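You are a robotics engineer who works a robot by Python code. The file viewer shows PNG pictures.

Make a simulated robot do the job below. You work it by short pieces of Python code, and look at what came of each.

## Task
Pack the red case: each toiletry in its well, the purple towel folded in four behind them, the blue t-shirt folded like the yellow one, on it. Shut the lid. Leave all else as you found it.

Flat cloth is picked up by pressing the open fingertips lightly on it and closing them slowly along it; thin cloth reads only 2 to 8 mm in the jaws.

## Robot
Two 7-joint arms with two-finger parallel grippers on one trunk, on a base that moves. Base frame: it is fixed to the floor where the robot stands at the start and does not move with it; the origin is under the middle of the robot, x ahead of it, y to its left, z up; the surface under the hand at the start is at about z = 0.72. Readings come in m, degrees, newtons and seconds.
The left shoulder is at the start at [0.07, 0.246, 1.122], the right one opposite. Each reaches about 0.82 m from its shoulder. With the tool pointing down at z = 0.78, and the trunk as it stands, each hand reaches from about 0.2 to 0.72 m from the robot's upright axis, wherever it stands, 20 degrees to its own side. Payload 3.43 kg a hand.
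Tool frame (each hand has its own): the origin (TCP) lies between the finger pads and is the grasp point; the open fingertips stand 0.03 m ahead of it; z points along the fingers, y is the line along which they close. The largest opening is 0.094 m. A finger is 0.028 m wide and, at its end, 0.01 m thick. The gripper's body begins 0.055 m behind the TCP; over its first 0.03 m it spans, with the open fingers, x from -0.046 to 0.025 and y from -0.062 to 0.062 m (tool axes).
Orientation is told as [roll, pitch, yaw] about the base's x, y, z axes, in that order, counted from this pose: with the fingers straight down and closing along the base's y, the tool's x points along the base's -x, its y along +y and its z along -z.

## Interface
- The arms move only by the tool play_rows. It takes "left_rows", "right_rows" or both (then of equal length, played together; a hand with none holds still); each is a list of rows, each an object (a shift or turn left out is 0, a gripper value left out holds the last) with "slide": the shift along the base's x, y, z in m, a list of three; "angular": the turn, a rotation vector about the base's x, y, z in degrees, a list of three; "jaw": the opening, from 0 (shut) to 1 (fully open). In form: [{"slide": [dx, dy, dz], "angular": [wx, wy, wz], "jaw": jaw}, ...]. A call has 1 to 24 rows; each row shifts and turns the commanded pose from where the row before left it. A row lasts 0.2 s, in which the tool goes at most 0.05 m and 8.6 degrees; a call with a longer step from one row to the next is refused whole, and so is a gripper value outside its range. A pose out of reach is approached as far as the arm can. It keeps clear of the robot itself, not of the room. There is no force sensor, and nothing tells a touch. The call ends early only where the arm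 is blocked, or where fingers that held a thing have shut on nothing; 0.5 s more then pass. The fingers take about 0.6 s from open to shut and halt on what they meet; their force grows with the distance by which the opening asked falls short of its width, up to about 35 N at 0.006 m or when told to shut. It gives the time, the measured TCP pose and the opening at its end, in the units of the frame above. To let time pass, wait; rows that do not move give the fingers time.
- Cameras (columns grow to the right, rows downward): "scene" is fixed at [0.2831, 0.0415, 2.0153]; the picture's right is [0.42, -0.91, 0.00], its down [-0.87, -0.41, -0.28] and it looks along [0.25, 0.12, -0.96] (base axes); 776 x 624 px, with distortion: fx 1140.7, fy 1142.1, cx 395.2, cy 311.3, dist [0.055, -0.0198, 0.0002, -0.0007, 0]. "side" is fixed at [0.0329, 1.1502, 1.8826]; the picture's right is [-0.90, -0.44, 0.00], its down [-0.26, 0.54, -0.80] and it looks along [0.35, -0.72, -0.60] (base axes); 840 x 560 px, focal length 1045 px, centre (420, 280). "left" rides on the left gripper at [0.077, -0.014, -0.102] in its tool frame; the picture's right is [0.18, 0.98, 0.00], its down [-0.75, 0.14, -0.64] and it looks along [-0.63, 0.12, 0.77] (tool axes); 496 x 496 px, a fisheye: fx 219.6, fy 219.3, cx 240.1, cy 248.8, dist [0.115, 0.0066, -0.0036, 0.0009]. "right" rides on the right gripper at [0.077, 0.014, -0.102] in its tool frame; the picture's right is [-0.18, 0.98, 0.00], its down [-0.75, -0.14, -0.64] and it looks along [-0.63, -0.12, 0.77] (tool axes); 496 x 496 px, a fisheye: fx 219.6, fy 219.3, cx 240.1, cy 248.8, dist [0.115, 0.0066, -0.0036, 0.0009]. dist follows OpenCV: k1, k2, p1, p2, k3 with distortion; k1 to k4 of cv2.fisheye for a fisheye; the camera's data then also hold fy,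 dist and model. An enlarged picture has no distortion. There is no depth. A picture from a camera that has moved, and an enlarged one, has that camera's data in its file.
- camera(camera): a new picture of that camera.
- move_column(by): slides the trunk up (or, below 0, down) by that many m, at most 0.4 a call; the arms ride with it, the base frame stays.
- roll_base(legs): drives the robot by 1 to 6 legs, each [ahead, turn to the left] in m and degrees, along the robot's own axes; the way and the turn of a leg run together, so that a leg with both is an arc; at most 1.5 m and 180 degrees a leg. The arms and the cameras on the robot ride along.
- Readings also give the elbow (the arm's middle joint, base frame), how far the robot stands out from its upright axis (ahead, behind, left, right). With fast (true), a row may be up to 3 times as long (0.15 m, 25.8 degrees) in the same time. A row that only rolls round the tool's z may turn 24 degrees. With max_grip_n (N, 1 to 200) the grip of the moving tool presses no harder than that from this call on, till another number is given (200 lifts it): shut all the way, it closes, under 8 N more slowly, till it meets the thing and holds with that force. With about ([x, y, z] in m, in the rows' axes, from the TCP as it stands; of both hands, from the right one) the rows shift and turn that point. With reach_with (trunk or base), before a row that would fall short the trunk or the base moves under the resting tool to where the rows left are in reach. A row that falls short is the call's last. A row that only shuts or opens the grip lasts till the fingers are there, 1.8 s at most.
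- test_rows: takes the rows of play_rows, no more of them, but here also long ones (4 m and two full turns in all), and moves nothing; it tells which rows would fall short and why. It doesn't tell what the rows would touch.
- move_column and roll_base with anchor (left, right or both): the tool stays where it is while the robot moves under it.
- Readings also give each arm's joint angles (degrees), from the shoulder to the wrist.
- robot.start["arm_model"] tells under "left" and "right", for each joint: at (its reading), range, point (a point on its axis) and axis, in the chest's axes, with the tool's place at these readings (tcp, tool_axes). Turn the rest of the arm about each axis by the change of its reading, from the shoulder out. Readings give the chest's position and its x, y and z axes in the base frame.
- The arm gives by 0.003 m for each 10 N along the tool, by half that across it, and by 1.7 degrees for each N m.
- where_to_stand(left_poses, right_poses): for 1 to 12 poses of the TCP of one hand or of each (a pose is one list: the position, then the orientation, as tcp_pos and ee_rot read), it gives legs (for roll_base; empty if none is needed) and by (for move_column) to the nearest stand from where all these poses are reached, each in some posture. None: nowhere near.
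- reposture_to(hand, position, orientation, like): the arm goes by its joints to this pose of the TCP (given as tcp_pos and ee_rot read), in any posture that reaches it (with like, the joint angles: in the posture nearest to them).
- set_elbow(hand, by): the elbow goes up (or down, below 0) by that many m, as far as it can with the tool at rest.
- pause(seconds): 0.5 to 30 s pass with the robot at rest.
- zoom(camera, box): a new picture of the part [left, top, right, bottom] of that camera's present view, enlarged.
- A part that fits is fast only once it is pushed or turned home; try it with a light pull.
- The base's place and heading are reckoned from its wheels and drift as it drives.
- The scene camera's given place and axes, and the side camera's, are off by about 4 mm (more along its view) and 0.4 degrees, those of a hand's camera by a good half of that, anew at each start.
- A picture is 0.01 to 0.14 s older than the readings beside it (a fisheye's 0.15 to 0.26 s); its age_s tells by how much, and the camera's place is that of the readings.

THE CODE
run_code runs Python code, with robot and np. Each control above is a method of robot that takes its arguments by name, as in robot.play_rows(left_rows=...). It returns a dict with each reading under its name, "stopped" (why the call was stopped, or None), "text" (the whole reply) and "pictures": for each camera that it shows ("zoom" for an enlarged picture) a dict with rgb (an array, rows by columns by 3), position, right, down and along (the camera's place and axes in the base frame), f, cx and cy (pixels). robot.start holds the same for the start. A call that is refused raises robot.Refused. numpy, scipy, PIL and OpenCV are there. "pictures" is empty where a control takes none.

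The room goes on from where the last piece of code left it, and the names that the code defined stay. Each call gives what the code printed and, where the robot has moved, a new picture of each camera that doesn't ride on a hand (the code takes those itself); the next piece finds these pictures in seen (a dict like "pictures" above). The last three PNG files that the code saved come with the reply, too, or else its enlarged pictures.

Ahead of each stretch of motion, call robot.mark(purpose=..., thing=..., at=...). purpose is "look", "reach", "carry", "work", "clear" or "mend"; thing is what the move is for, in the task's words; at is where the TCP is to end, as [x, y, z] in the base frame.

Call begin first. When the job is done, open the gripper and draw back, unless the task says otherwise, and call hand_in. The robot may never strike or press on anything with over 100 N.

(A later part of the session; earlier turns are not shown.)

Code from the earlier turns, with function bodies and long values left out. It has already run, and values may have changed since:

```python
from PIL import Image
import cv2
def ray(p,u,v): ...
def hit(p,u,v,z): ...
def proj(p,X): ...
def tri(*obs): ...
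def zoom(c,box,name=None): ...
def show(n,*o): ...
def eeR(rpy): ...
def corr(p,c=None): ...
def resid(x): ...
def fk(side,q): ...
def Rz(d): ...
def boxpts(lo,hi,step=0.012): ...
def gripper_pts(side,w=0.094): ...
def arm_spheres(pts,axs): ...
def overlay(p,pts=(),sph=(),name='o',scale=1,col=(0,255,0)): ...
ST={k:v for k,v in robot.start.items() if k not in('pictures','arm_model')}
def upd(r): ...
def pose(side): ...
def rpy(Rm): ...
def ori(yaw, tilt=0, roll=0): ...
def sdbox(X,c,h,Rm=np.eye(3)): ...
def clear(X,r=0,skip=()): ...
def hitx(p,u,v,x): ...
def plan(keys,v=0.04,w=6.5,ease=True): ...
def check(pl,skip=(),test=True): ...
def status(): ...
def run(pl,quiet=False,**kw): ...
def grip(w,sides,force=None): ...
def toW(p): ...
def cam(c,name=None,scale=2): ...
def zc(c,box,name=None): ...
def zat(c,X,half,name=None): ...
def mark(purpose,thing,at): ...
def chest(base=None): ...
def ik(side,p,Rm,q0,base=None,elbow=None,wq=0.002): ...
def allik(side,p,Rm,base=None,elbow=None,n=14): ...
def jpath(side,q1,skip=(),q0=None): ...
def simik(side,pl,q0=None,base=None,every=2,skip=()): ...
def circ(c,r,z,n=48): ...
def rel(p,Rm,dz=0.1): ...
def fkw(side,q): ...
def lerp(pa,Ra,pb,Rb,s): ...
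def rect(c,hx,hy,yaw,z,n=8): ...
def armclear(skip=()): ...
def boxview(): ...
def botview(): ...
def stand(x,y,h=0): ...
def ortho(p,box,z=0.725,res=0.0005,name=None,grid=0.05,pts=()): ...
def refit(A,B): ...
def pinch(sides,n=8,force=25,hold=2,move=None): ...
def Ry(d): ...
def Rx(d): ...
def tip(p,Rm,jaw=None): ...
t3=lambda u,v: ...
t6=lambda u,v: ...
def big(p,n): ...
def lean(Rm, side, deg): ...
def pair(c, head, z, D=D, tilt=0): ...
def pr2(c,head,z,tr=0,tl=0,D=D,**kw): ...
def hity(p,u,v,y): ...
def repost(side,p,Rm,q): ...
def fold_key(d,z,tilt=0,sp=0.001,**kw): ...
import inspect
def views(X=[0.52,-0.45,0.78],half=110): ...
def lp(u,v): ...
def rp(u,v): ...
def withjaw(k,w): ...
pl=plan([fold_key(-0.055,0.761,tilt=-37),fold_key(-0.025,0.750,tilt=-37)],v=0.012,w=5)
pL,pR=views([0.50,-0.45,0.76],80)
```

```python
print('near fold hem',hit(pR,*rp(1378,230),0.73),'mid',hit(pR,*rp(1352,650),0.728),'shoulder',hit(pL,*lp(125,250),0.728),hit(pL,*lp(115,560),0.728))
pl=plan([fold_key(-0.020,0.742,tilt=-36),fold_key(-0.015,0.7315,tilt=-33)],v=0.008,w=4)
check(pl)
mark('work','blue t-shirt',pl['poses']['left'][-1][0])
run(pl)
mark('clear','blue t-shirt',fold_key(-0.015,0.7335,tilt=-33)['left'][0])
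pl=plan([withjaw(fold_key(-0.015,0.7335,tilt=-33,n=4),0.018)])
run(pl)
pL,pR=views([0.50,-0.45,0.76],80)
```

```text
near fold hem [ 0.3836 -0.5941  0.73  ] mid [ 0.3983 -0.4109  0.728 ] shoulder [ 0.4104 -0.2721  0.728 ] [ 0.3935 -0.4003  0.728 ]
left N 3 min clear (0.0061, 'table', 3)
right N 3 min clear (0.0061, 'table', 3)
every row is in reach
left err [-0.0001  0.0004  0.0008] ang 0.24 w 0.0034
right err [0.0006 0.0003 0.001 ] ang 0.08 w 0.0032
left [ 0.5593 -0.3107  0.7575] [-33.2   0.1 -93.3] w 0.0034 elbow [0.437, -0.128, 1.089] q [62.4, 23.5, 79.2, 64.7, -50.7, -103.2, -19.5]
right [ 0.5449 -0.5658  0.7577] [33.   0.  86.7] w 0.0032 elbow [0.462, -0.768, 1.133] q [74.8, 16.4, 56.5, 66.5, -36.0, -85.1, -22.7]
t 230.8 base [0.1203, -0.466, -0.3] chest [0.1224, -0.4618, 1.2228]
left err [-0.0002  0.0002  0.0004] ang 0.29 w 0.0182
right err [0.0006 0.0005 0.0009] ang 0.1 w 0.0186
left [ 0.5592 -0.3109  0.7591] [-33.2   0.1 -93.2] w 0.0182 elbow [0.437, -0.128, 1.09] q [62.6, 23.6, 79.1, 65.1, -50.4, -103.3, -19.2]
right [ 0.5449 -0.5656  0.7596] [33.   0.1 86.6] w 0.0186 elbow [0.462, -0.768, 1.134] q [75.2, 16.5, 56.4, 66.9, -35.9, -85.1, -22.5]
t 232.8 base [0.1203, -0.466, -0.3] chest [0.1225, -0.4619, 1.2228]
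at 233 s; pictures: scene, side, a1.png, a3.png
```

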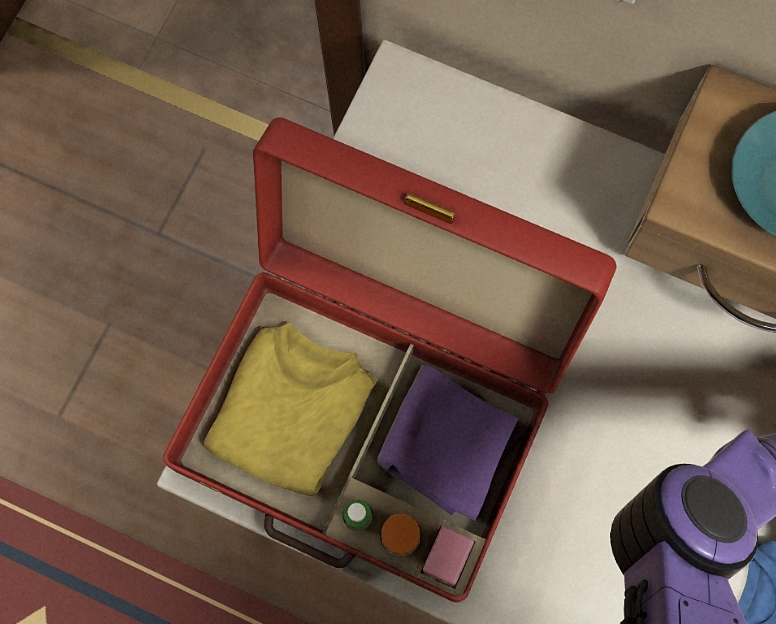

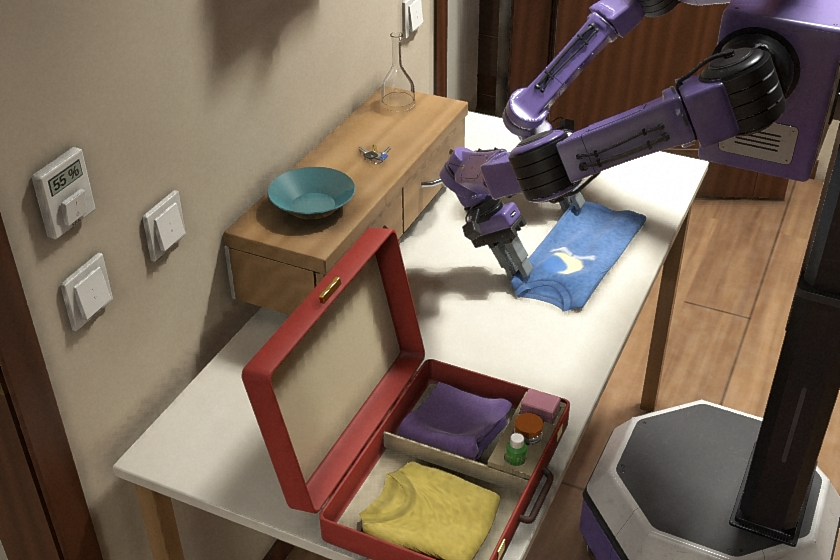

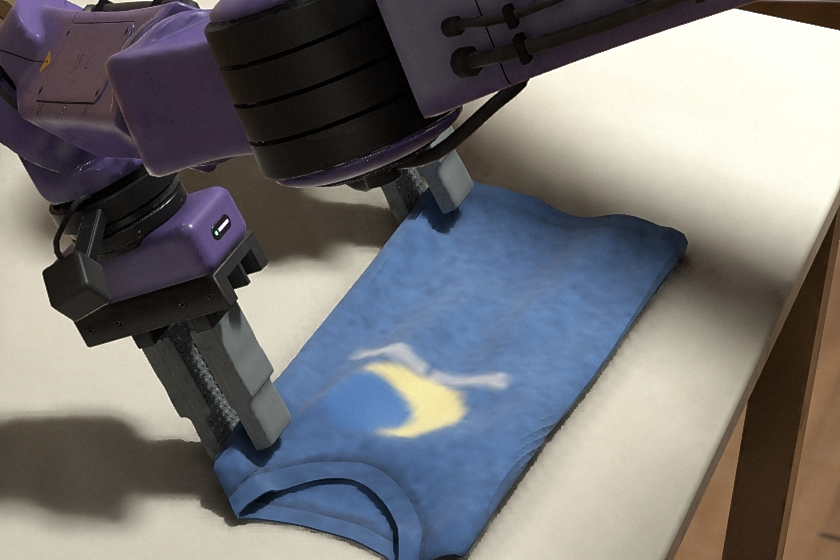

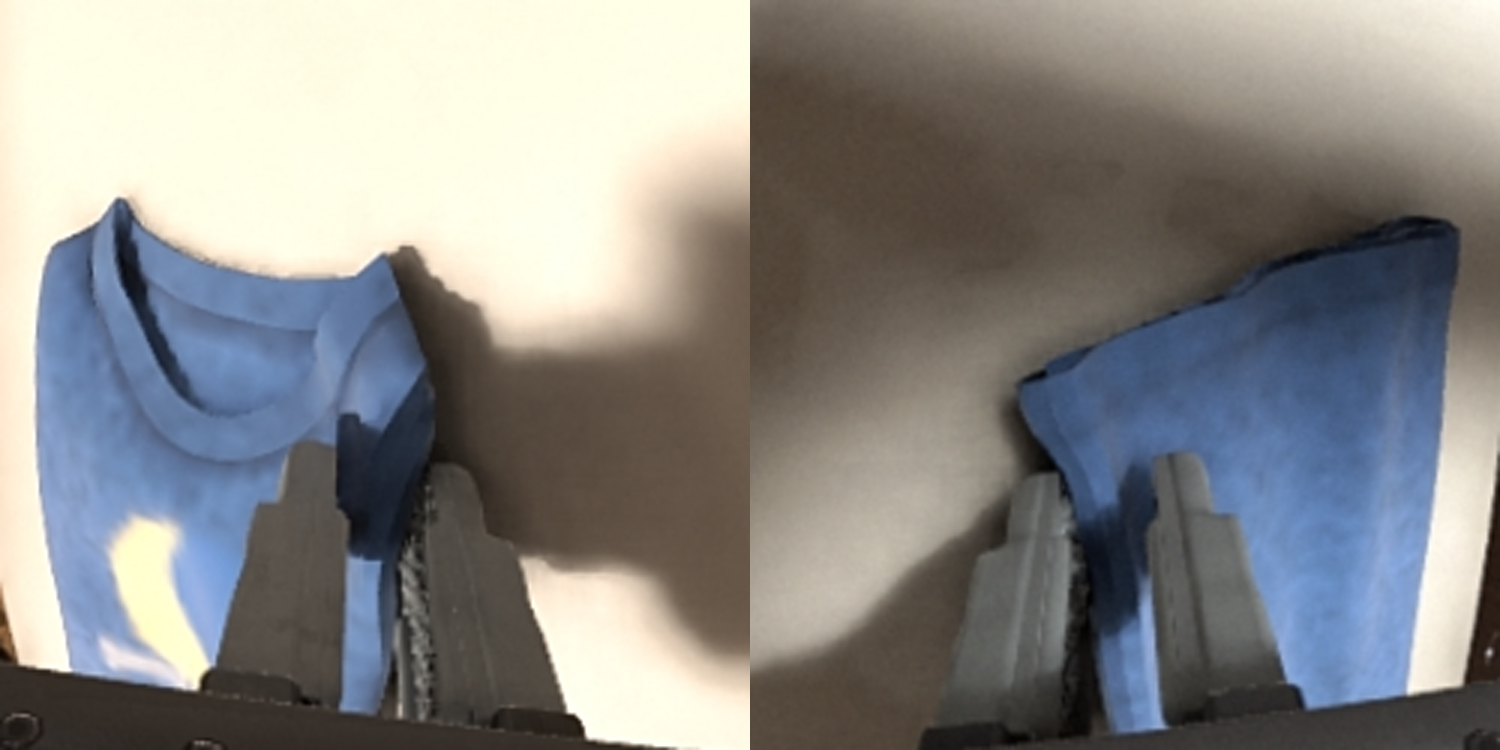

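```python
zy=zat('scene',[0.46,0.27,0.745],115,'a1')
zy2=zat('side',[0.46,0.27,0.745],70,'a2')
zs=zat('side',[0.48,-0.43,0.73],80)
ortho(zs,(0.36,0.60,-0.64,-0.22),0.728,0.0005,'a3')
print('collar tips',hit(pL,*lp(121,199),0.724),hit(pL,*lp(386,255),0.73),'hem',hit(pR,*rp(1250,285),0.725),hit(pR,*rp(1455,225),0.727),hit(pR,*rp(1018,385),0.73))
print({k:v for k,v in ST.items() if 'stand' in k or 'out' in k or 'robot' in k})
```

```text
collar tips [ 0.4468 -0.2547  0.724 ] [ 0.5343 -0.2564  0.73  ] hem [ 0.4721 -0.5994  0.725 ] [ 0.3853 -0.596   0.727 ] [ 0.5392 -0.6009  0.73  ]
{'robot x, y, heading': [0.1203, -0.466, -0.3], 'stands out': [0.58, 0.27, 0.41, 0.38], "right joints allow a turn about the tool's z of": [230.0, -160.0], "left joints allow a turn about the tool's z of": [160.0, -240.0]}
at 233 s; pictures: a1.png, a2.png, a3.png
```

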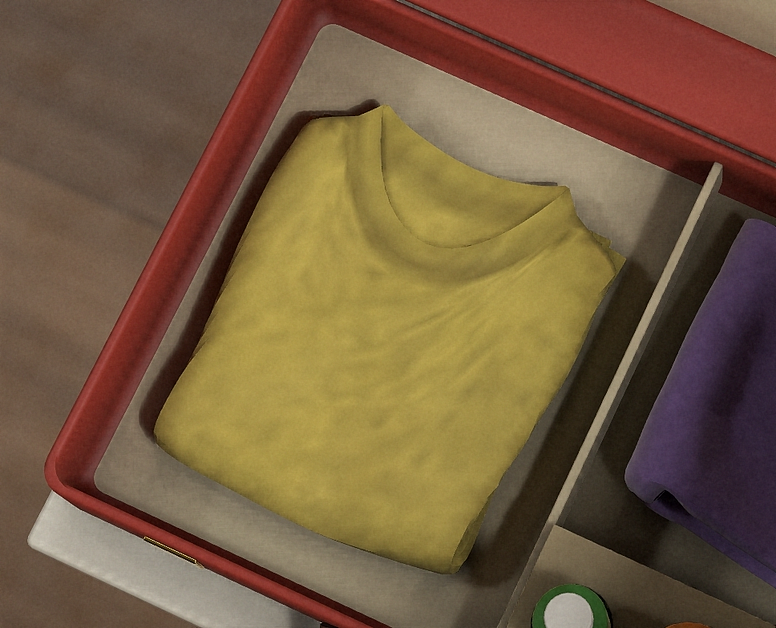

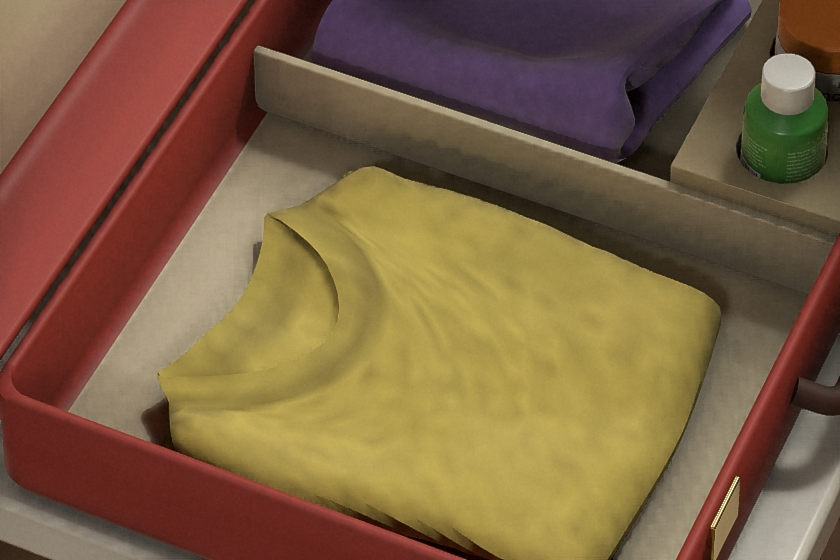

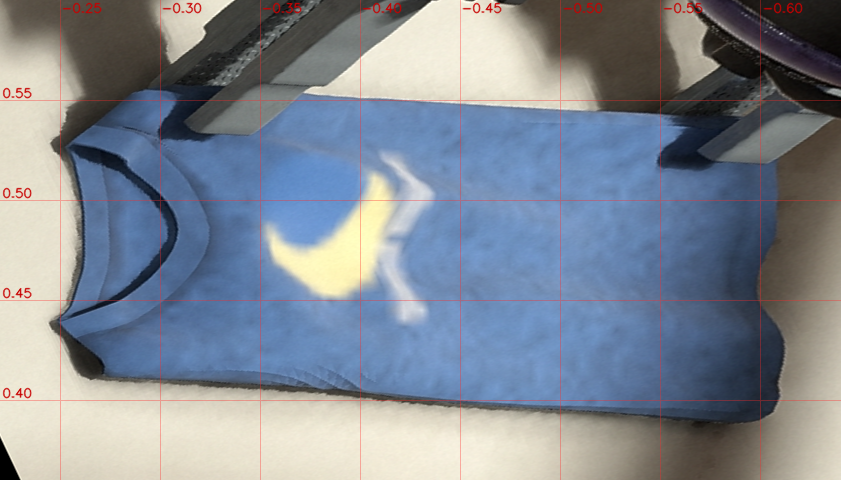

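```python
def hf(c,head,z,tilt=0,ln=7,D=0.108,jaw=None,**kw):
    u=Rz(head)@[1,0,0];c=np.array([c[0],c[1],z]);Rt=Rz(head-90)@Ry(-tilt)
    return {'left':tip(c+u*D/2,Rt@ori(-90,ln),jaw),'right':tip(c-u*D/2,Rt@ori(90,ln),jaw),**kw}
cM=np.array([0.474,-0.4315]);hM=176.8
k1=withjaw(fold_key(-0.003,0.752,tilt=-31,v=0.015),0.02)
k2={'left':tip([0.50,-0.325,0.80],Rz(-70)@Ry(0)@ori(0,3,0),0.035),'right':tip([0.53,-0.55,0.80],ori(110,3),0.035)}
k2={'left':tip([0.505,-0.325,0.80],Rz(-3)@Ry(15)@Rz(20)@ori(-90,2),0.035),'right':tip([0.53,-0.55,0.80],Rz(-3)@Ry(15)@Rz(20)@ori(90,2),0.035)}
k25={'left':tip([0.44,-0.38,0.81],ori(-35,6),0.045),'right':tip([0.535,-0.48,0.81],ori(145,6),0.045)}
k3=hf(cM,hM,0.785,jaw=0.05)
pl=plan([k1,k2,k25,k3],v=0.035,w=7.5)
check(pl)
for s in('left','right'): print(s);simik(s,pl,every=3)
pl2=plan([k1,k2,k25,k3,hf(cM,hM,0.7238,jaw=0.05),hf(cM,hM,0.90),hf([0.46,-0.45],135,0.96),hf([0.46,-0.466],90,0.97)],v=0.045,w=8)
check(pl2)
for s in('left','right'): print(s);simik(s,pl2,every=4)
```

```text
left N 18 min clear (0.0032, 'table', 0)
right N 18 min clear (0.0032, 'table', 0)
every row is in reach
left
0 [ 0.559 -0.311  0.759] [  63.   24.   79.   65.  -51. -103.  -19.] 0.0 [ 0.45 -0.12  1.09] (0.0531, 'shelf')
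3 [ 0.562 -0.314  0.794] [  67.   30.   79.   77.  -54. -100.  -12.] 0.0 [ 0.45 -0.09  1.11] (0.0806, 'shelf')
6 [ 0.513 -0.324  0.829] [ 71.  42.  77. 106. -72. -88.  19.] 0.0 [ 0.43 -0.04  1.14] (0.1521, 'lid')
9 [ 0.475 -0.344  0.836] [ 70.  45.  74. 120. -89. -83.  48.] 0.0 [ 0.42 -0.03  1.14] (0.1658, 'lid')
12 [ 0.443 -0.371  0.84 ] [  67.   42.   73.  127. -103.  -87.   80.] 0.0 [ 0.42 -0.04  1.12] (0.1675, 'lid')
15 [ 0.425 -0.404  0.83 ] [  63.   34.   73.  126. -106.  -93.  110.] 0.0 [ 0.43 -0.07  1.1 ] (0.1657, 'lid')
18 [ 0.416 -0.428  0.815] [  60.   27.   73.  121. -107.  -97.  130.] 0.0 [ 0.44 -0.1   1.08] (0.168, 'lid')
right
0 [ 0.544 -0.566  0.759] [ 75.  17.  56.  67. -36. -85. -23.] 0.0 [ 0.47 -0.76  1.13] (0.066, 'handle')
3 [ 0.552 -0.565  0.794] [ 82.  21.  56.  78. -41. -81. -21.] 0.0 [ 0.48 -0.78  1.17] (0.0897, 'shelf')
6 [ 0.538 -0.552  0.829] [ 88.  28.  58.  96. -59. -72. -25.] 0.0 [ 0.47 -0.81  1.2 ] (0.1577, 'shelf')
9 [ 0.538 -0.525  0.836] [ 88.  26.  59. 100. -68. -69. -33.] 0.0 [ 0.47 -0.81  1.2 ] (0.1809, 'shelf')
12 [ 0.538 -0.49   0.84 ] [ 87.  21.  61. 100. -73. -69. -44.] 0.0 [ 0.48 -0.78  1.19] (0.1916, 'shelf')
15 [ 0.535 -0.457  0.83 ] [ 83.  15.  64.  94. -73. -72. -62.] 0.0 [ 0.49 -0.75  1.18] (0.1882, 'handle')
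18 [ 0.532 -0.435  0.815] [ 80.  10.  65.  88. -71. -75. -77.] 0.0 [ 0.49 -0.73  1.16] (0.1807, 'handle')
left N 39 min clear (0.0025, 'table', 20)
right N 39 min clear (0.0025, 'table', 20)
every row is in reach
left
0 [ 0.559 -0.311  0.759] [  63.   24.   79.   65.  -51. -103.  -19.] 0.0 [ 0.45 -0.12  1.09] (0.0531, 'shelf')
4 [ 0.548 -0.316  0.807] [ 69.  34.  79.  87. -59. -96.  -4.] 0.0 [ 0.45 -0.07  1.12] (0.1114, 'shelf')
8 [ 0.489 -0.335  0.834] [ 71.  44.  75. 115. -82. -84.  36.] 0.0 [ 0.42 -0.03  1.14] (0.1623, 'lid')
12 [ 0.444 -0.37   0.84 ] [  68.   42.   73.  127. -102.  -87.   79.] 0.0 [ 0.42 -0.04  1.13] (0.1675, 'lid')
16 [ 0.421 -0.415  0.831] [  63.   31.   73.  125. -105.  -96.  120.] 0.0 [ 0.44 -0.08  1.09] (0.1647, 'lid')
20 [ 0.416 -0.428  0.754] [  55.   25.   70.  112. -116.  -89.  125.] 0.0 [ 0.43 -0.11  1.06] (0.1279, 'table')
24 [ 0.416 -0.428  0.905] [  71.   28.   78.  131.  -89. -106.  137.] 0.0 [ 0.46 -0.1   1.13] (0.1679, 'lid')
28 [ 0.417 -0.42   0.967] [  78.   31.   85.  137.  -77. -109.  126.] 0.0 [ 0.47 -0.09  1.16] (0.178, 'lid')
32 [ 0.42  -0.409  0.99 ] [  75.   37.   92.  140.  -73. -110.   91.] 0.0 [ 0.45 -0.06  1.16] (0.1782, 'lid')
36 [ 0.446 -0.408  0.998] [  71.   39.   98.  135.  -69. -111.   53.] 0.0 [ 0.44 -0.05  1.15] (0.1753, 'lid')
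39 [ 0.46  -0.408  1.   ] [  70.   38.  101.  132.  -67. -112.   38.] 0.0 [ 0.44 -0.05  1.14] (0.1737, 'lid')
right
0 [ 0.544 -0.566  0.759] [ 75.  17.  56.  67. -36. -85. -23.] 0.0 [ 0.47 -0.76  1.13] (0.066, 'handle')
4 [ 0.547 -0.562  0.807] [ 84.  23.  57.  85. -47. -77. -21.] 0.0 [ 0.47 -0.8   1.18] (0.1128, 'shelf')
8 [ 0.538 -0.537  0.834] [ 88.  27.  59.  99. -65. -70. -30.] 0.0 [ 0.47 -0.81  1.2 ] (0.1731, 'shelf')
12 [ 0.538 -0.491  0.84 ] [ 87.  22.  61. 100. -73. -69. -43.] 0.0 [ 0.48 -0.79  1.19] (0.1914, 'shelf')
16 [ 0.534 -0.447  0.831] [ 83.  13.  65.  92. -71. -74. -68.] 0.0 [ 0.49 -0.74  1.17] (0.1887, 'handle')
20 [ 0.532 -0.435  0.754] [ 72.   6.  63.  79. -76. -71. -82.] 0.0 [ 0.48 -0.71  1.12] (0.1279, 'table')
24 [ 0.532 -0.435  0.905] [ 90.  13.  69.  97. -61. -82. -72.] 0.0 [ 0.49 -0.74  1.21] (0.2222, 'shelf')
28 [ 0.522 -0.454  0.967] [100.  20.  70. 107. -54. -83. -58.] 0.0 [ 0.48 -0.77  1.26] (0.2675, 'shelf')
32 [ 0.499 -0.493  0.99 ] [109.  29.  65. 119. -56. -76. -29.] 0.0 [ 0.46 -0.82  1.3 ] (0.3037, 'shelf')
36 [ 0.471 -0.516  0.998] [117.  34.  59. 130. -61. -68.   3.] 0.0 [ 0.44 -0.84  1.32] (0.3354, 'shelf')
39 [ 0.46  -0.524  1.   ] [120.  35.  57. 134. -63. -66.  17.] 0.0 [ 0.43 -0.85  1.34] (0.3487, 'shelf')
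at 233 s; pictures: scene, side
```

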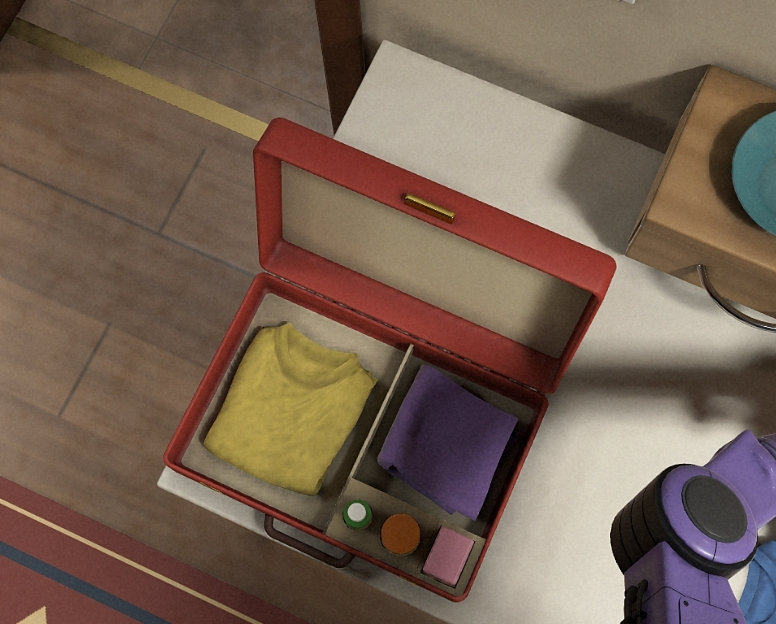

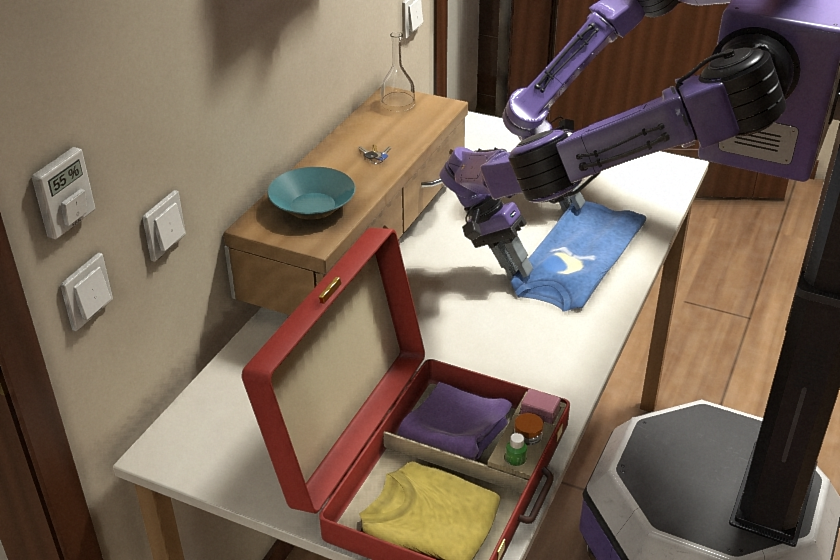

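```python
def armgap(pl,every=2):
    q={s:np.array(ST[s+'_joint angles']) for s in('left','right')};out=[]
    for i in range(pl['N']+1):
        S={};G={}
        for s in q:
            p,Rm,j=pl['poses'][s][i];q[s],e,el,sp=ik(s,p,Rm,q[s],None,wq=0.05);g=gripper_pts(s,j*0.094)@Rm.T+p
            S[s]=np.vstack([sp,np.c_[g,np.zeros(len(g))]])
        a,b=S['left'],S['right'];d=np.linalg.norm(a[:,None,:3]-b[None,:,:3],axis=2)-a[:,3:4]-b[None,:,3]
        out.append(round(float(d.min()),3))
    return out
print(armgap(pl2))
```

```text
[0.145, 0.146, 0.145, 0.144, 0.14, 0.136, 0.132, 0.126, 0.117, 0.105, 0.092, 0.081, 0.07, 0.062, 0.053, 0.044, 0.039, 0.039, 0.039, 0.039, 0.039, 0.039, 0.039, 0.039, 0.039, 0.039, 0.037, 0.035, 0.034, 0.034, 0.036, 0.038, 0.039, 0.037, 0.035, 0.033, 0.034, 0.036, 0.038, 0.039]
at 233 s; pictures: none, as the robot has not moved
```

```python
mark('reach','blue t-shirt',pl['poses']['left'][-1][0])
run(pl)
pL=cam('left');pR=cam('right');zs=zat('side',[0.48,-0.43,0.75],85,'a1')
box=(0.36,0.60,-0.64,-0.22)
Image.fromarray(np.vstack([ortho(pL,box,0.728,0.0005),ortho(pR,box,0.728,0.0005)])).save('a2.png')
Image.fromarray(np.hstack([cv2.resize(p['rgb'],None,fx=1.5,fy=1.5,interpolation=cv2.INTER_CUBIC) for p in (pL,pR)])).save('a3.png')
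```

```text
left err [-0.0003  0.0002  0.0005] ang 0.23 w 0.0496
right err [-0.0005  0.0009  0.0006] ang 0.25 w 0.0486
left [ 0.4161 -0.4281  0.8153] [-0.2 -6.9 -3.2] w 0.0496 elbow [0.43, -0.113, 1.0881] q [62.3, 26.6, 71.3, 121.1, -106.2, -95.5, 130.2]
right [ 0.5311 -0.4338  0.8154] [  0.2  -7.1 176.9] w 0.0486 elbow [0.4749, -0.73, 1.163] q [80.7, 9.2, 63.9, 87.9, -70.4, -74.7, -77.1]
t 237.0 base [0.1203, -0.466, -0.3] chest [0.1224, -0.4618, 1.2227]
at 237 s; pictures: scene, side, a1.png, a2.png, a3.png
```

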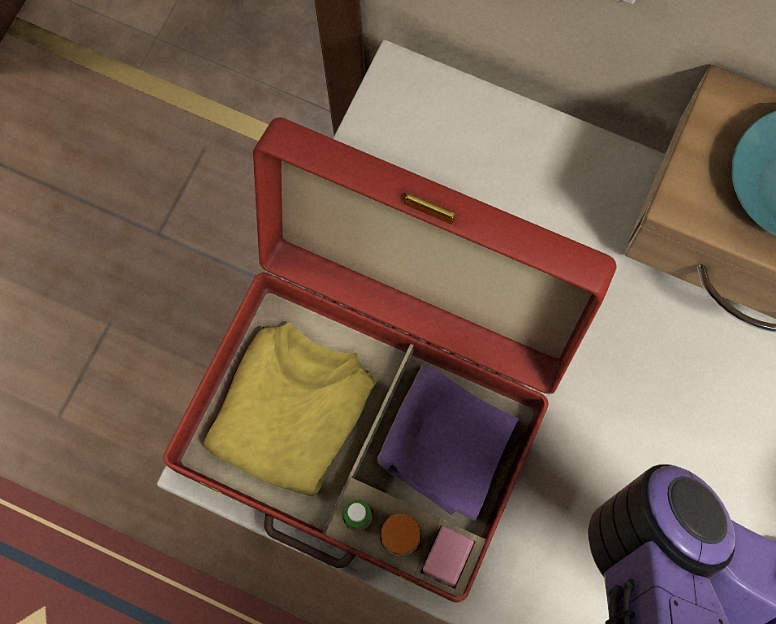

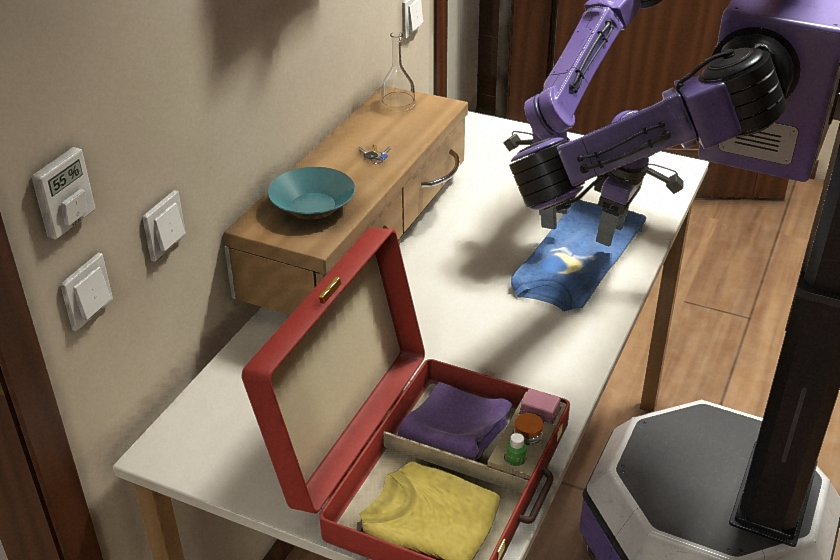

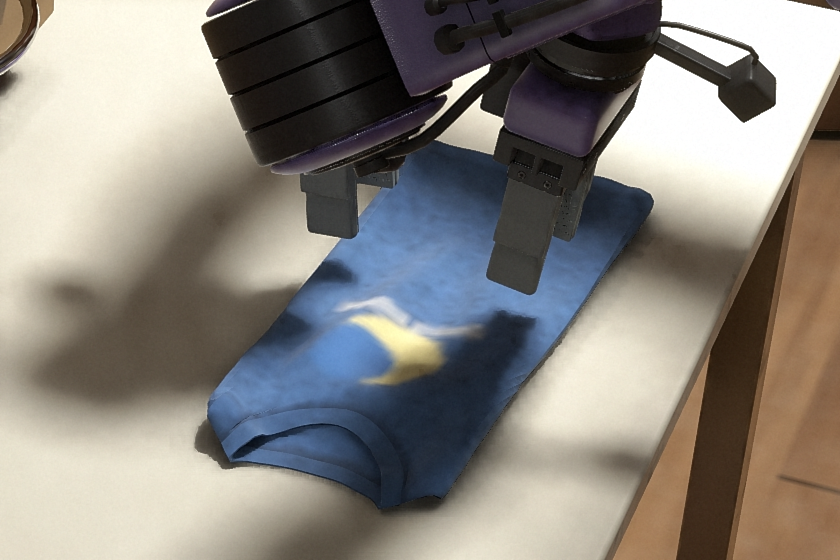

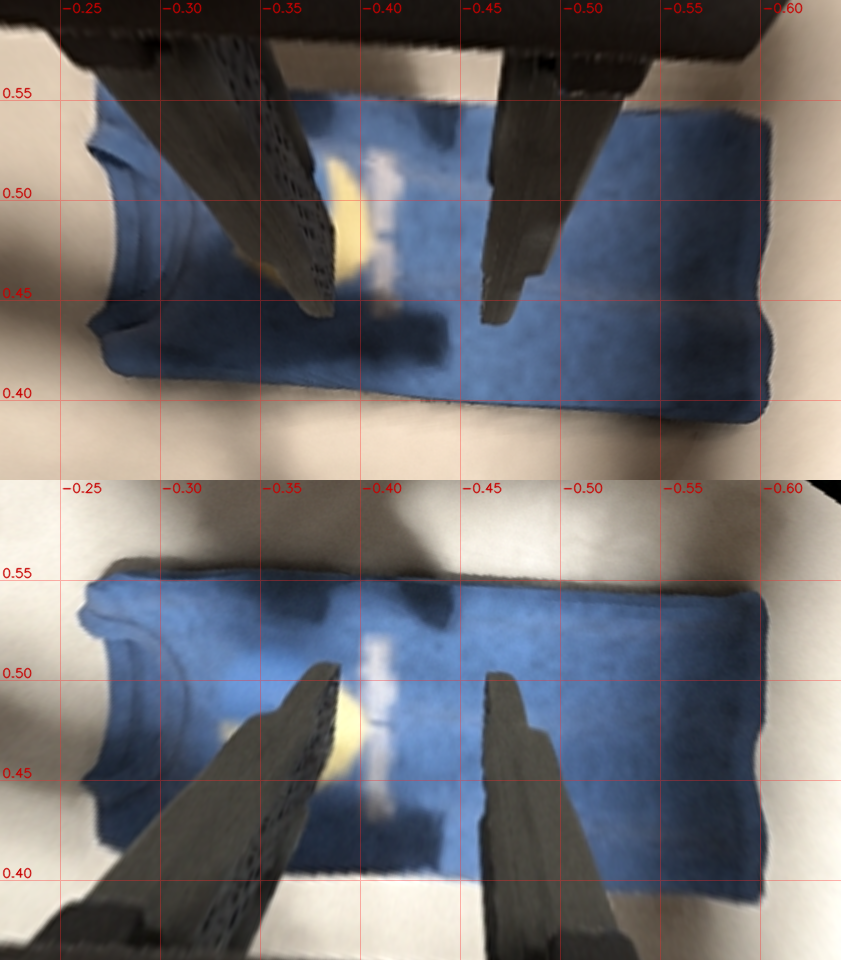

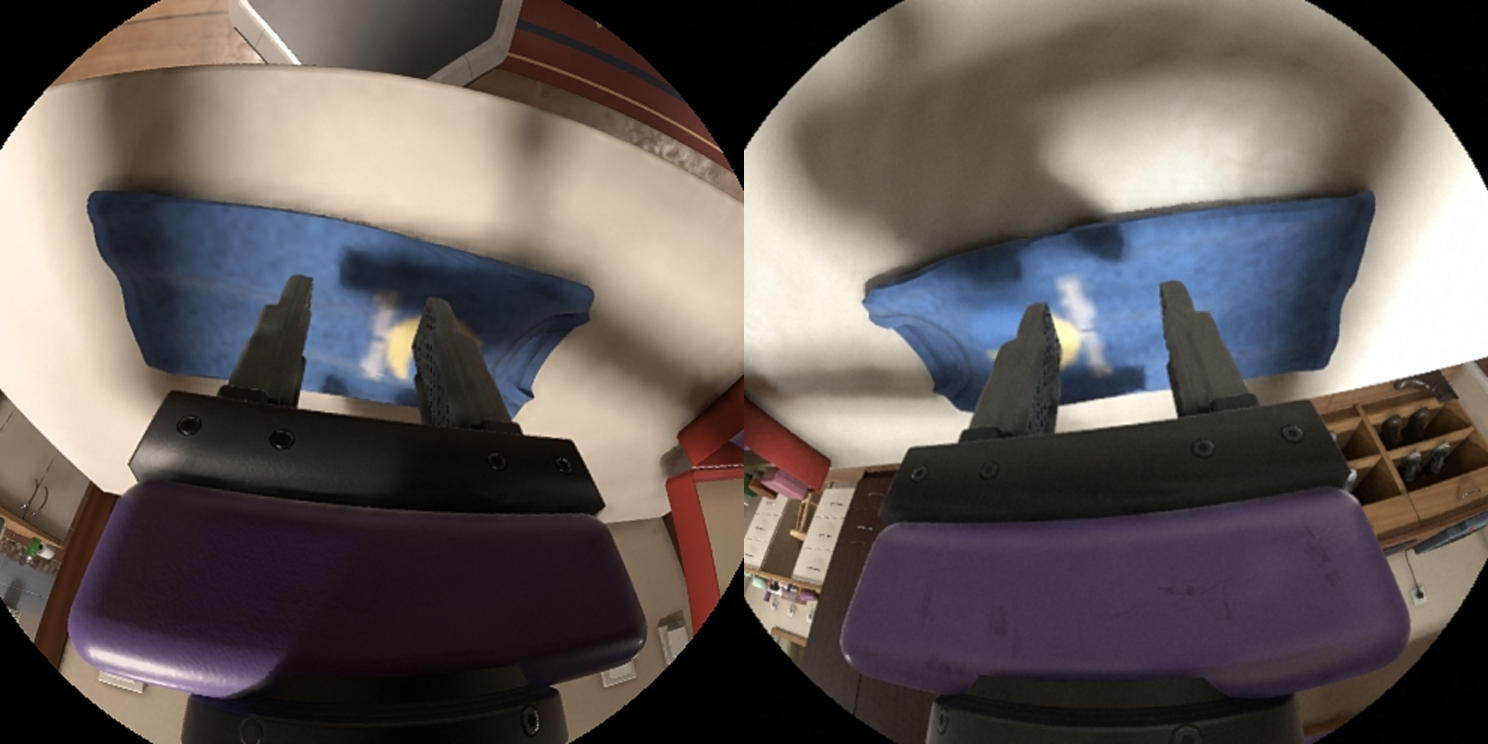

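```python
cM=np.array([0.4745,-0.4345]);DD=0.105
pl=plan([hf(cM,hM,0.745,D=DD,jaw=0.05),hf(cM,hM,0.7238,D=DD,jaw=0.05,v=0.01)],v=0.025)
check(pl)
mark('reach','blue t-shirt',pl['poses']['left'][-1][0])
run(pl)
mark('work','blue t-shirt',pl['poses']['left'][-1][0])
pinch(['left','right'],n=9,force=30,hold=2)
pL=cam('left');pR=cam('right');zs=zat('side',[0.48,-0.43,0.75],85,'a1')
Image.fromarray(np.hstack([cv2.resize(p['rgb'][40:340,20:480],None,fx=1.7,fy=1.7,interpolation=cv2.INTER_CUBIC) for p in (pL,pR)])).save('a3.png')
```

```text
left N 4 min clear (0.0021, 'table', 4)
right N 4 min clear (0.0021, 'table', 4)
every row is in reach
left err [-0.0006  0.0001  0.0018] ang 0.24 w 0.0496
right err [0.     0.0008 0.0022] ang 0.14 w 0.0485
left [ 0.4178 -0.4313  0.7554] [-0.2 -7.  -3.3] w 0.0496 elbow [0.418, -0.124, 1.061] q [56.5, 24.0, 68.7, 111.4, -114.9, -87.8, 125.2]
right [ 0.5306 -0.4368  0.7558] [  0.1  -7.  176.9] w 0.0485 elbow [0.465, -0.718, 1.124] q [72.8, 6.8, 62.5, 79.3, -76.0, -70.5, -81.5]
t 238.2 base [0.1203, -0.466, -0.3] chest [0.1216, -0.4619, 1.2226]
pinch None [(0.0062, array([ 0.4177, -0.4317,  0.7555])), (0.0066, array([ 0.5305, -0.4365,  0.7558]))]
at 242 s; pictures: scene, side, a1.png, a3.png
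```

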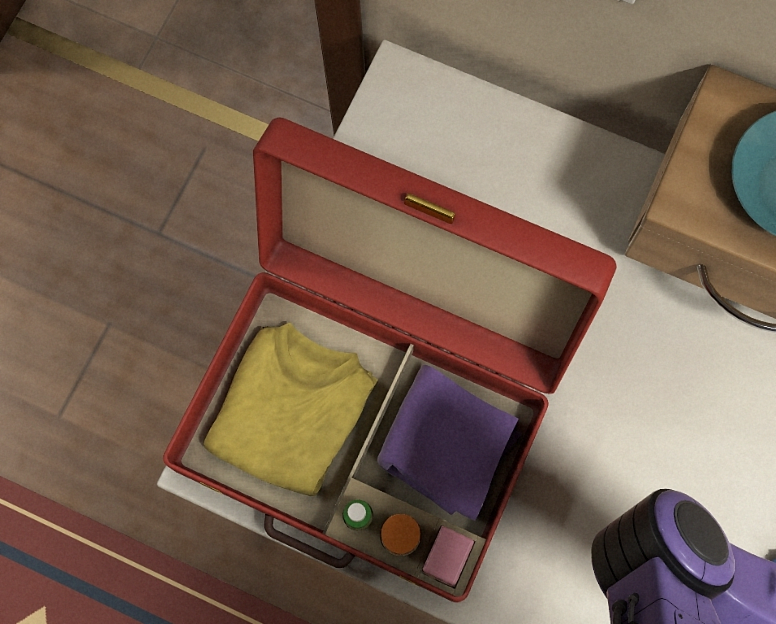

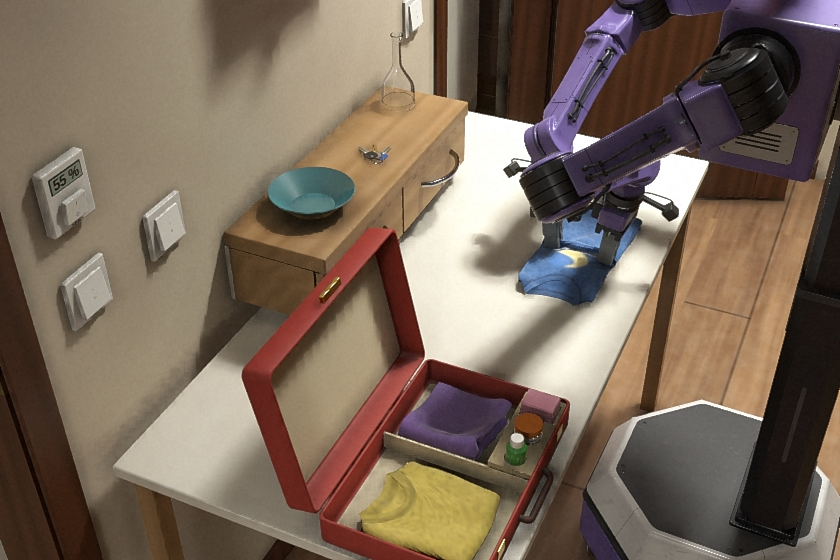

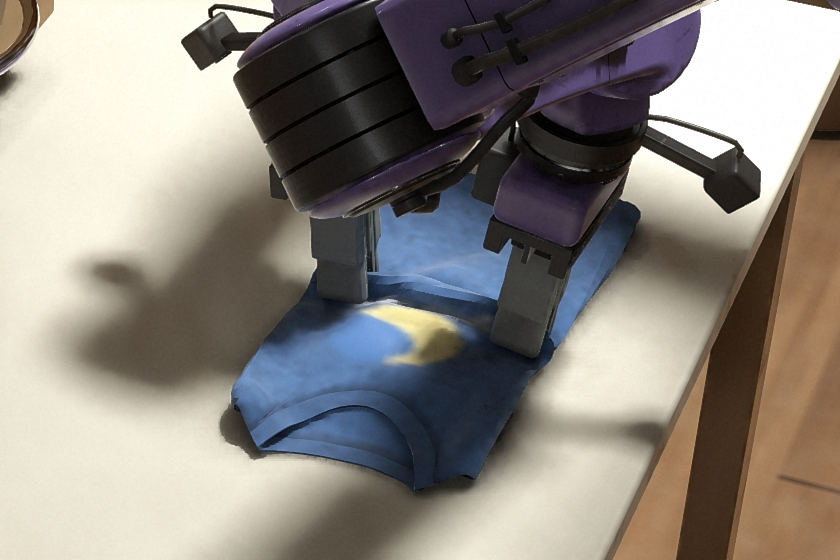

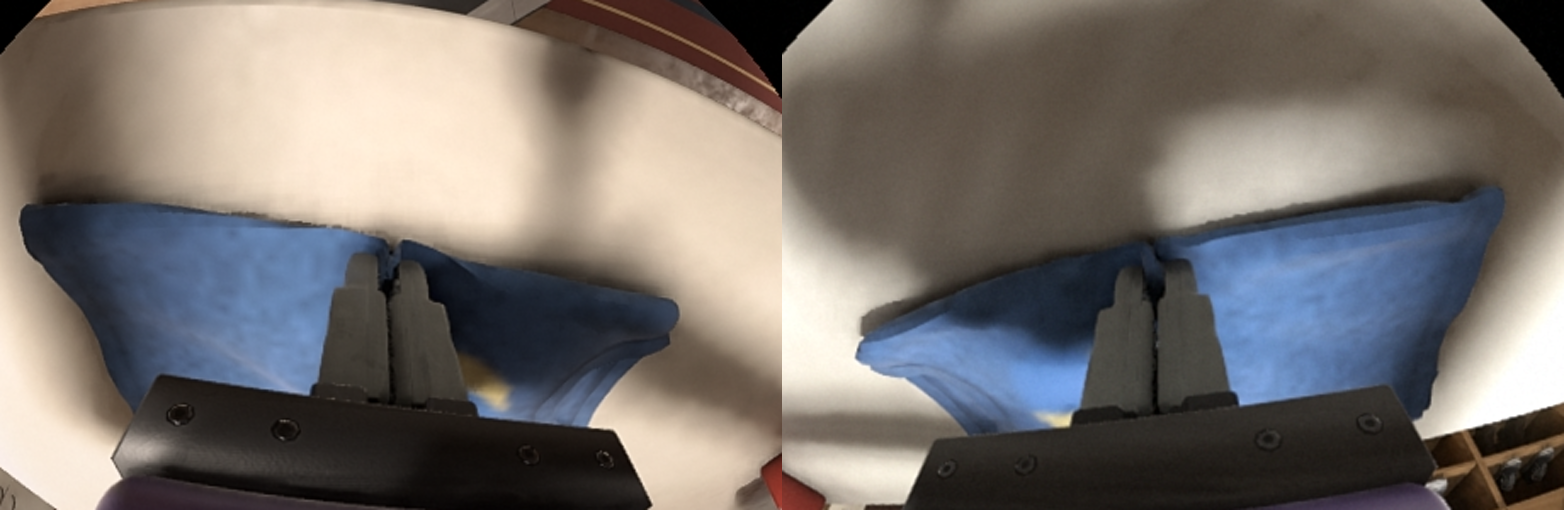

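```python
pl=plan([hf(cM,hM,0.76,D=DD,v=0.018),hf(cM,hM,0.90,D=DD)],v=0.022)
check(pl)
mark('carry','blue t-shirt',pl['poses']['left'][-1][0])
run(pl)
def views2(X,half=85):
    zs=zat('side',X,half,'a1');pL=cam('left');pR=cam('right')
    Image.fromarray(np.hstack([cv2.resize(p['rgb'][90:300,140:350],None,fx=3.5,fy=3.5,interpolation=cv2.INTER_CUBIC) for p in (pL,pR)])).save('a3.png')
    return zs,pL,pR
zs,pL,pR=views2([0.48,-0.43,0.80])
```

```text
left N 9 min clear (0.0021, 'table', 0)
right N 9 min clear (0.0021, 'table', 0)
every row is in reach
left err [-0.0009  0.0001  0.0007] ang 0.23 w 0.0061
right err [0.0001 0.0003 0.0012] ang 0.21 w 0.0062
left [ 0.4175 -0.4313  0.9305] [-0.2 -7.1 -3.2] w 0.0061 elbow [0.454, -0.111, 1.149] q [75.3, 27.2, 79.8, 132.7, -83.9, -107.2, 139.1]
right [ 0.5307 -0.4373  0.931 ] [  0.   -6.9 177. ] w 0.0062 elbow [0.478, -0.756, 1.23] q [93.5, 14.7, 70.1, 99.7, -58.1, -84.6, -71.1]
t 244.2 base [0.1203, -0.466, -0.3] chest [0.1225, -0.4619, 1.2228]
at 245 s; pictures: scene, side, a1.png, a3.png
```

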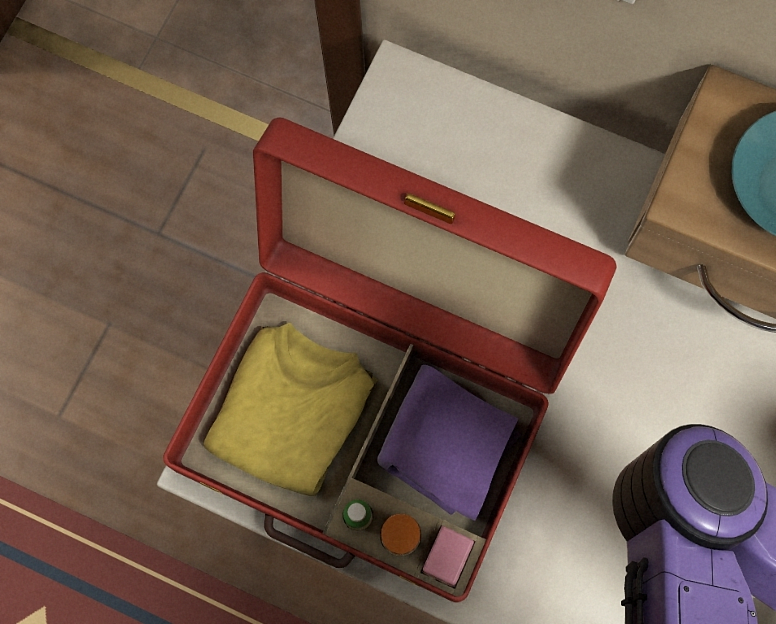

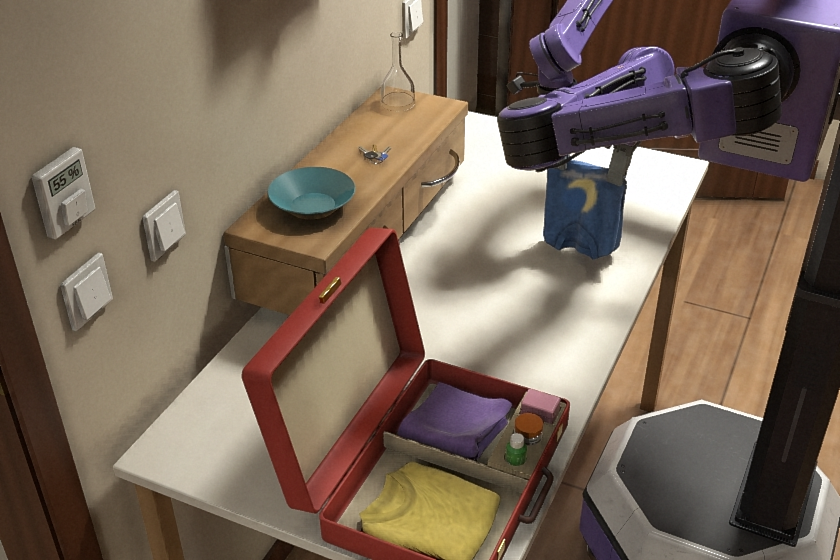

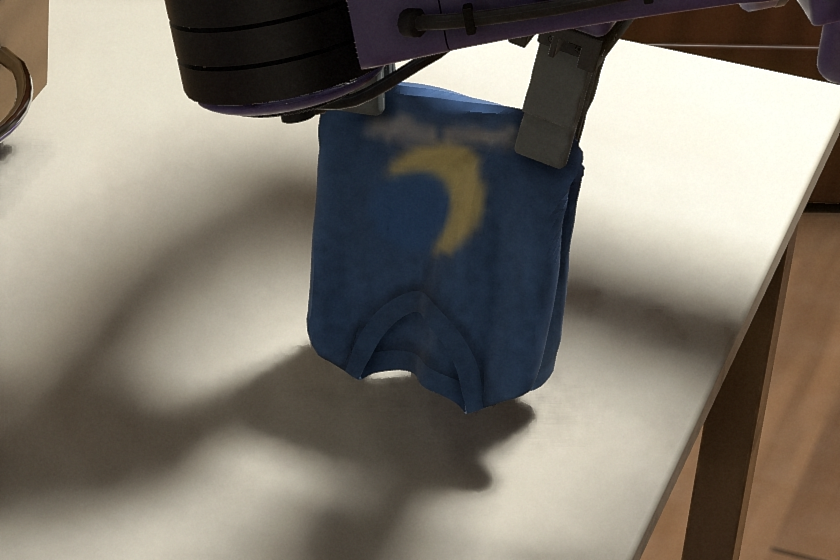

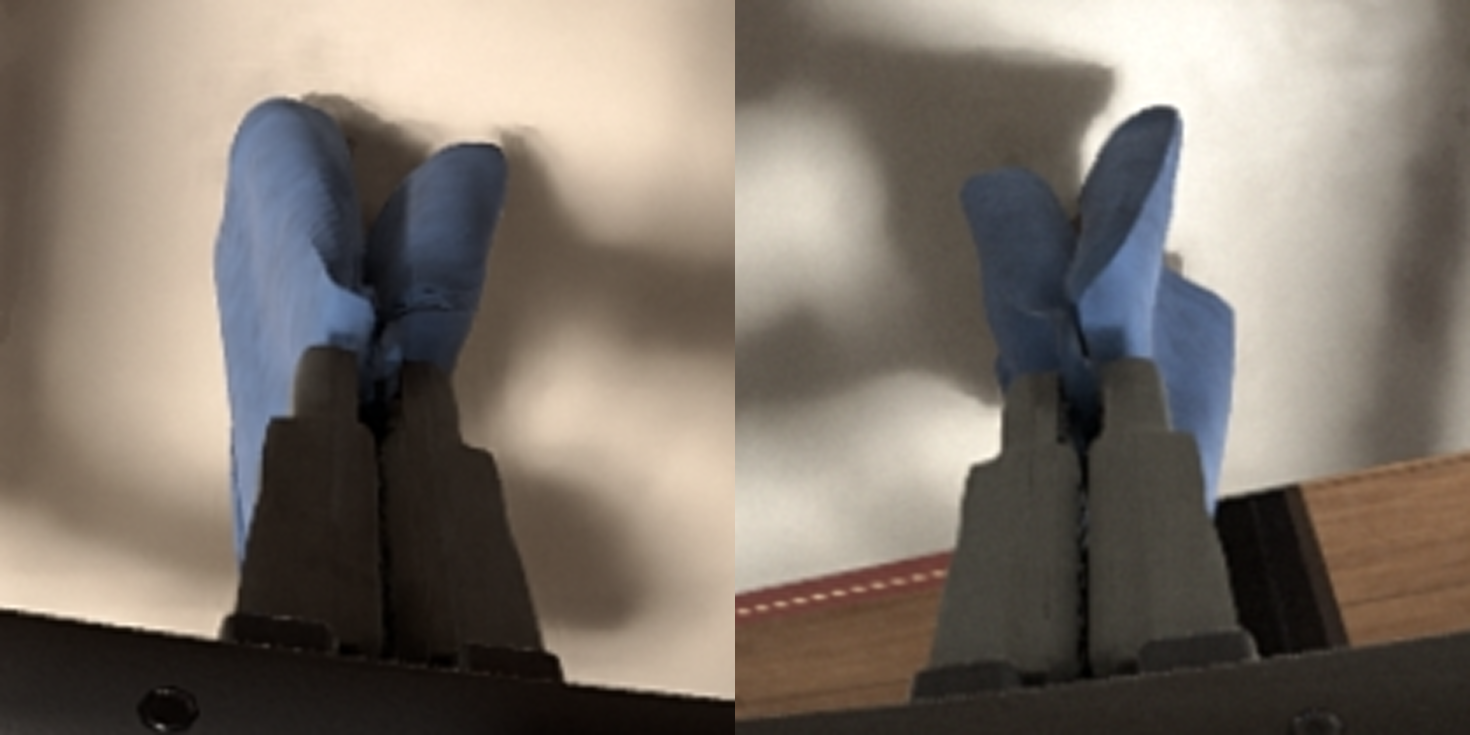

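```python
pl=plan([hf([0.478,-0.434],150,0.945,D=DD),hf([0.49,-0.43],72,0.98,D=DD)],v=0.03,w=6.5)
check(pl);print(armgap(pl))
for s in('left','right'): print(s);simik(s,pl,every=4)
print(stand(0.03,0.10,20))
# reach at the goal stand
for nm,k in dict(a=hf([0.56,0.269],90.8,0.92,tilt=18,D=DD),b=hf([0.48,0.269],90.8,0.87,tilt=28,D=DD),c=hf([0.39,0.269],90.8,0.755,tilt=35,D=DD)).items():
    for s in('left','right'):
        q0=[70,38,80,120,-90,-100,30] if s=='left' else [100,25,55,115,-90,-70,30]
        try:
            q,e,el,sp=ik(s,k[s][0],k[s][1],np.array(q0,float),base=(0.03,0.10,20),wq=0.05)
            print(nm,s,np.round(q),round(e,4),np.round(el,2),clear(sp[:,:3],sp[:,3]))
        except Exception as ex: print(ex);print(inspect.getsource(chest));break
```

```text
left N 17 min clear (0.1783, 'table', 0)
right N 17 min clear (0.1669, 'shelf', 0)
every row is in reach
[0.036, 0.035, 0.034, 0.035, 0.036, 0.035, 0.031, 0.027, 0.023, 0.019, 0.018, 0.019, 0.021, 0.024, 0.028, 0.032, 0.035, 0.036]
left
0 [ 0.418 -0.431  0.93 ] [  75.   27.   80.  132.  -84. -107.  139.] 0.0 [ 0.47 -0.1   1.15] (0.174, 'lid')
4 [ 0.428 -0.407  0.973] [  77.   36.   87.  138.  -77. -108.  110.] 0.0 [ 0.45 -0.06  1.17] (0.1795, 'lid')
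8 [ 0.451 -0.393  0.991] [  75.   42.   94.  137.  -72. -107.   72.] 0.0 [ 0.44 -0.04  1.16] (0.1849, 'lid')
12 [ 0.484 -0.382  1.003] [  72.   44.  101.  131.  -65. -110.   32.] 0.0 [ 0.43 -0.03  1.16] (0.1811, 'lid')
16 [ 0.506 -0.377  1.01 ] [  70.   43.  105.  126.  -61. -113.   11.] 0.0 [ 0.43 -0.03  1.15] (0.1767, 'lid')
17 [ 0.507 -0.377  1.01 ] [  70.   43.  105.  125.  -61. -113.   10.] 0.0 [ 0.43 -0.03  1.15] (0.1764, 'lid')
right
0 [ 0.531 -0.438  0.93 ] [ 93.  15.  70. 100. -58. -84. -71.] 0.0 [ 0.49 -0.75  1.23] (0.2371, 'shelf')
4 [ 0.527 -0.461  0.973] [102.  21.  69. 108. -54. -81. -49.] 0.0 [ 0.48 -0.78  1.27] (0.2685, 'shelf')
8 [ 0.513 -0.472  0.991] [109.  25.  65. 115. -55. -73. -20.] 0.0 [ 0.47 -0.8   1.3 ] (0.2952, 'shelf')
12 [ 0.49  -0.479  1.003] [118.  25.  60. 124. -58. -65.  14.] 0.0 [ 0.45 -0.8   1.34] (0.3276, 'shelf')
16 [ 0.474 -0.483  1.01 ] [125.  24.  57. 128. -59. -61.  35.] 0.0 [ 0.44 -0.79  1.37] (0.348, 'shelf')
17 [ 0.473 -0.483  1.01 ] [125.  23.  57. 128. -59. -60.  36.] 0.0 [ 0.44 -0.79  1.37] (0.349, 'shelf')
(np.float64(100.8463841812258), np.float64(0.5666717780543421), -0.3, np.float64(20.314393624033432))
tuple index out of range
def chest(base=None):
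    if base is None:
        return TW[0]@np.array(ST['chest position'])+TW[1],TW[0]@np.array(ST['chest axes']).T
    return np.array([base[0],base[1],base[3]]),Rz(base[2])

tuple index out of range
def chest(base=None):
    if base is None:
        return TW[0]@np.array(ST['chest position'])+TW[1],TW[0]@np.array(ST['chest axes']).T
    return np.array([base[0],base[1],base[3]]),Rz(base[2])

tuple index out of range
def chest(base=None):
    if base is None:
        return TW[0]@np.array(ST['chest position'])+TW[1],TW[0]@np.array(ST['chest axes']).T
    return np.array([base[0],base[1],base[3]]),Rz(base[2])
at 245 s; pictures: scene, side
```

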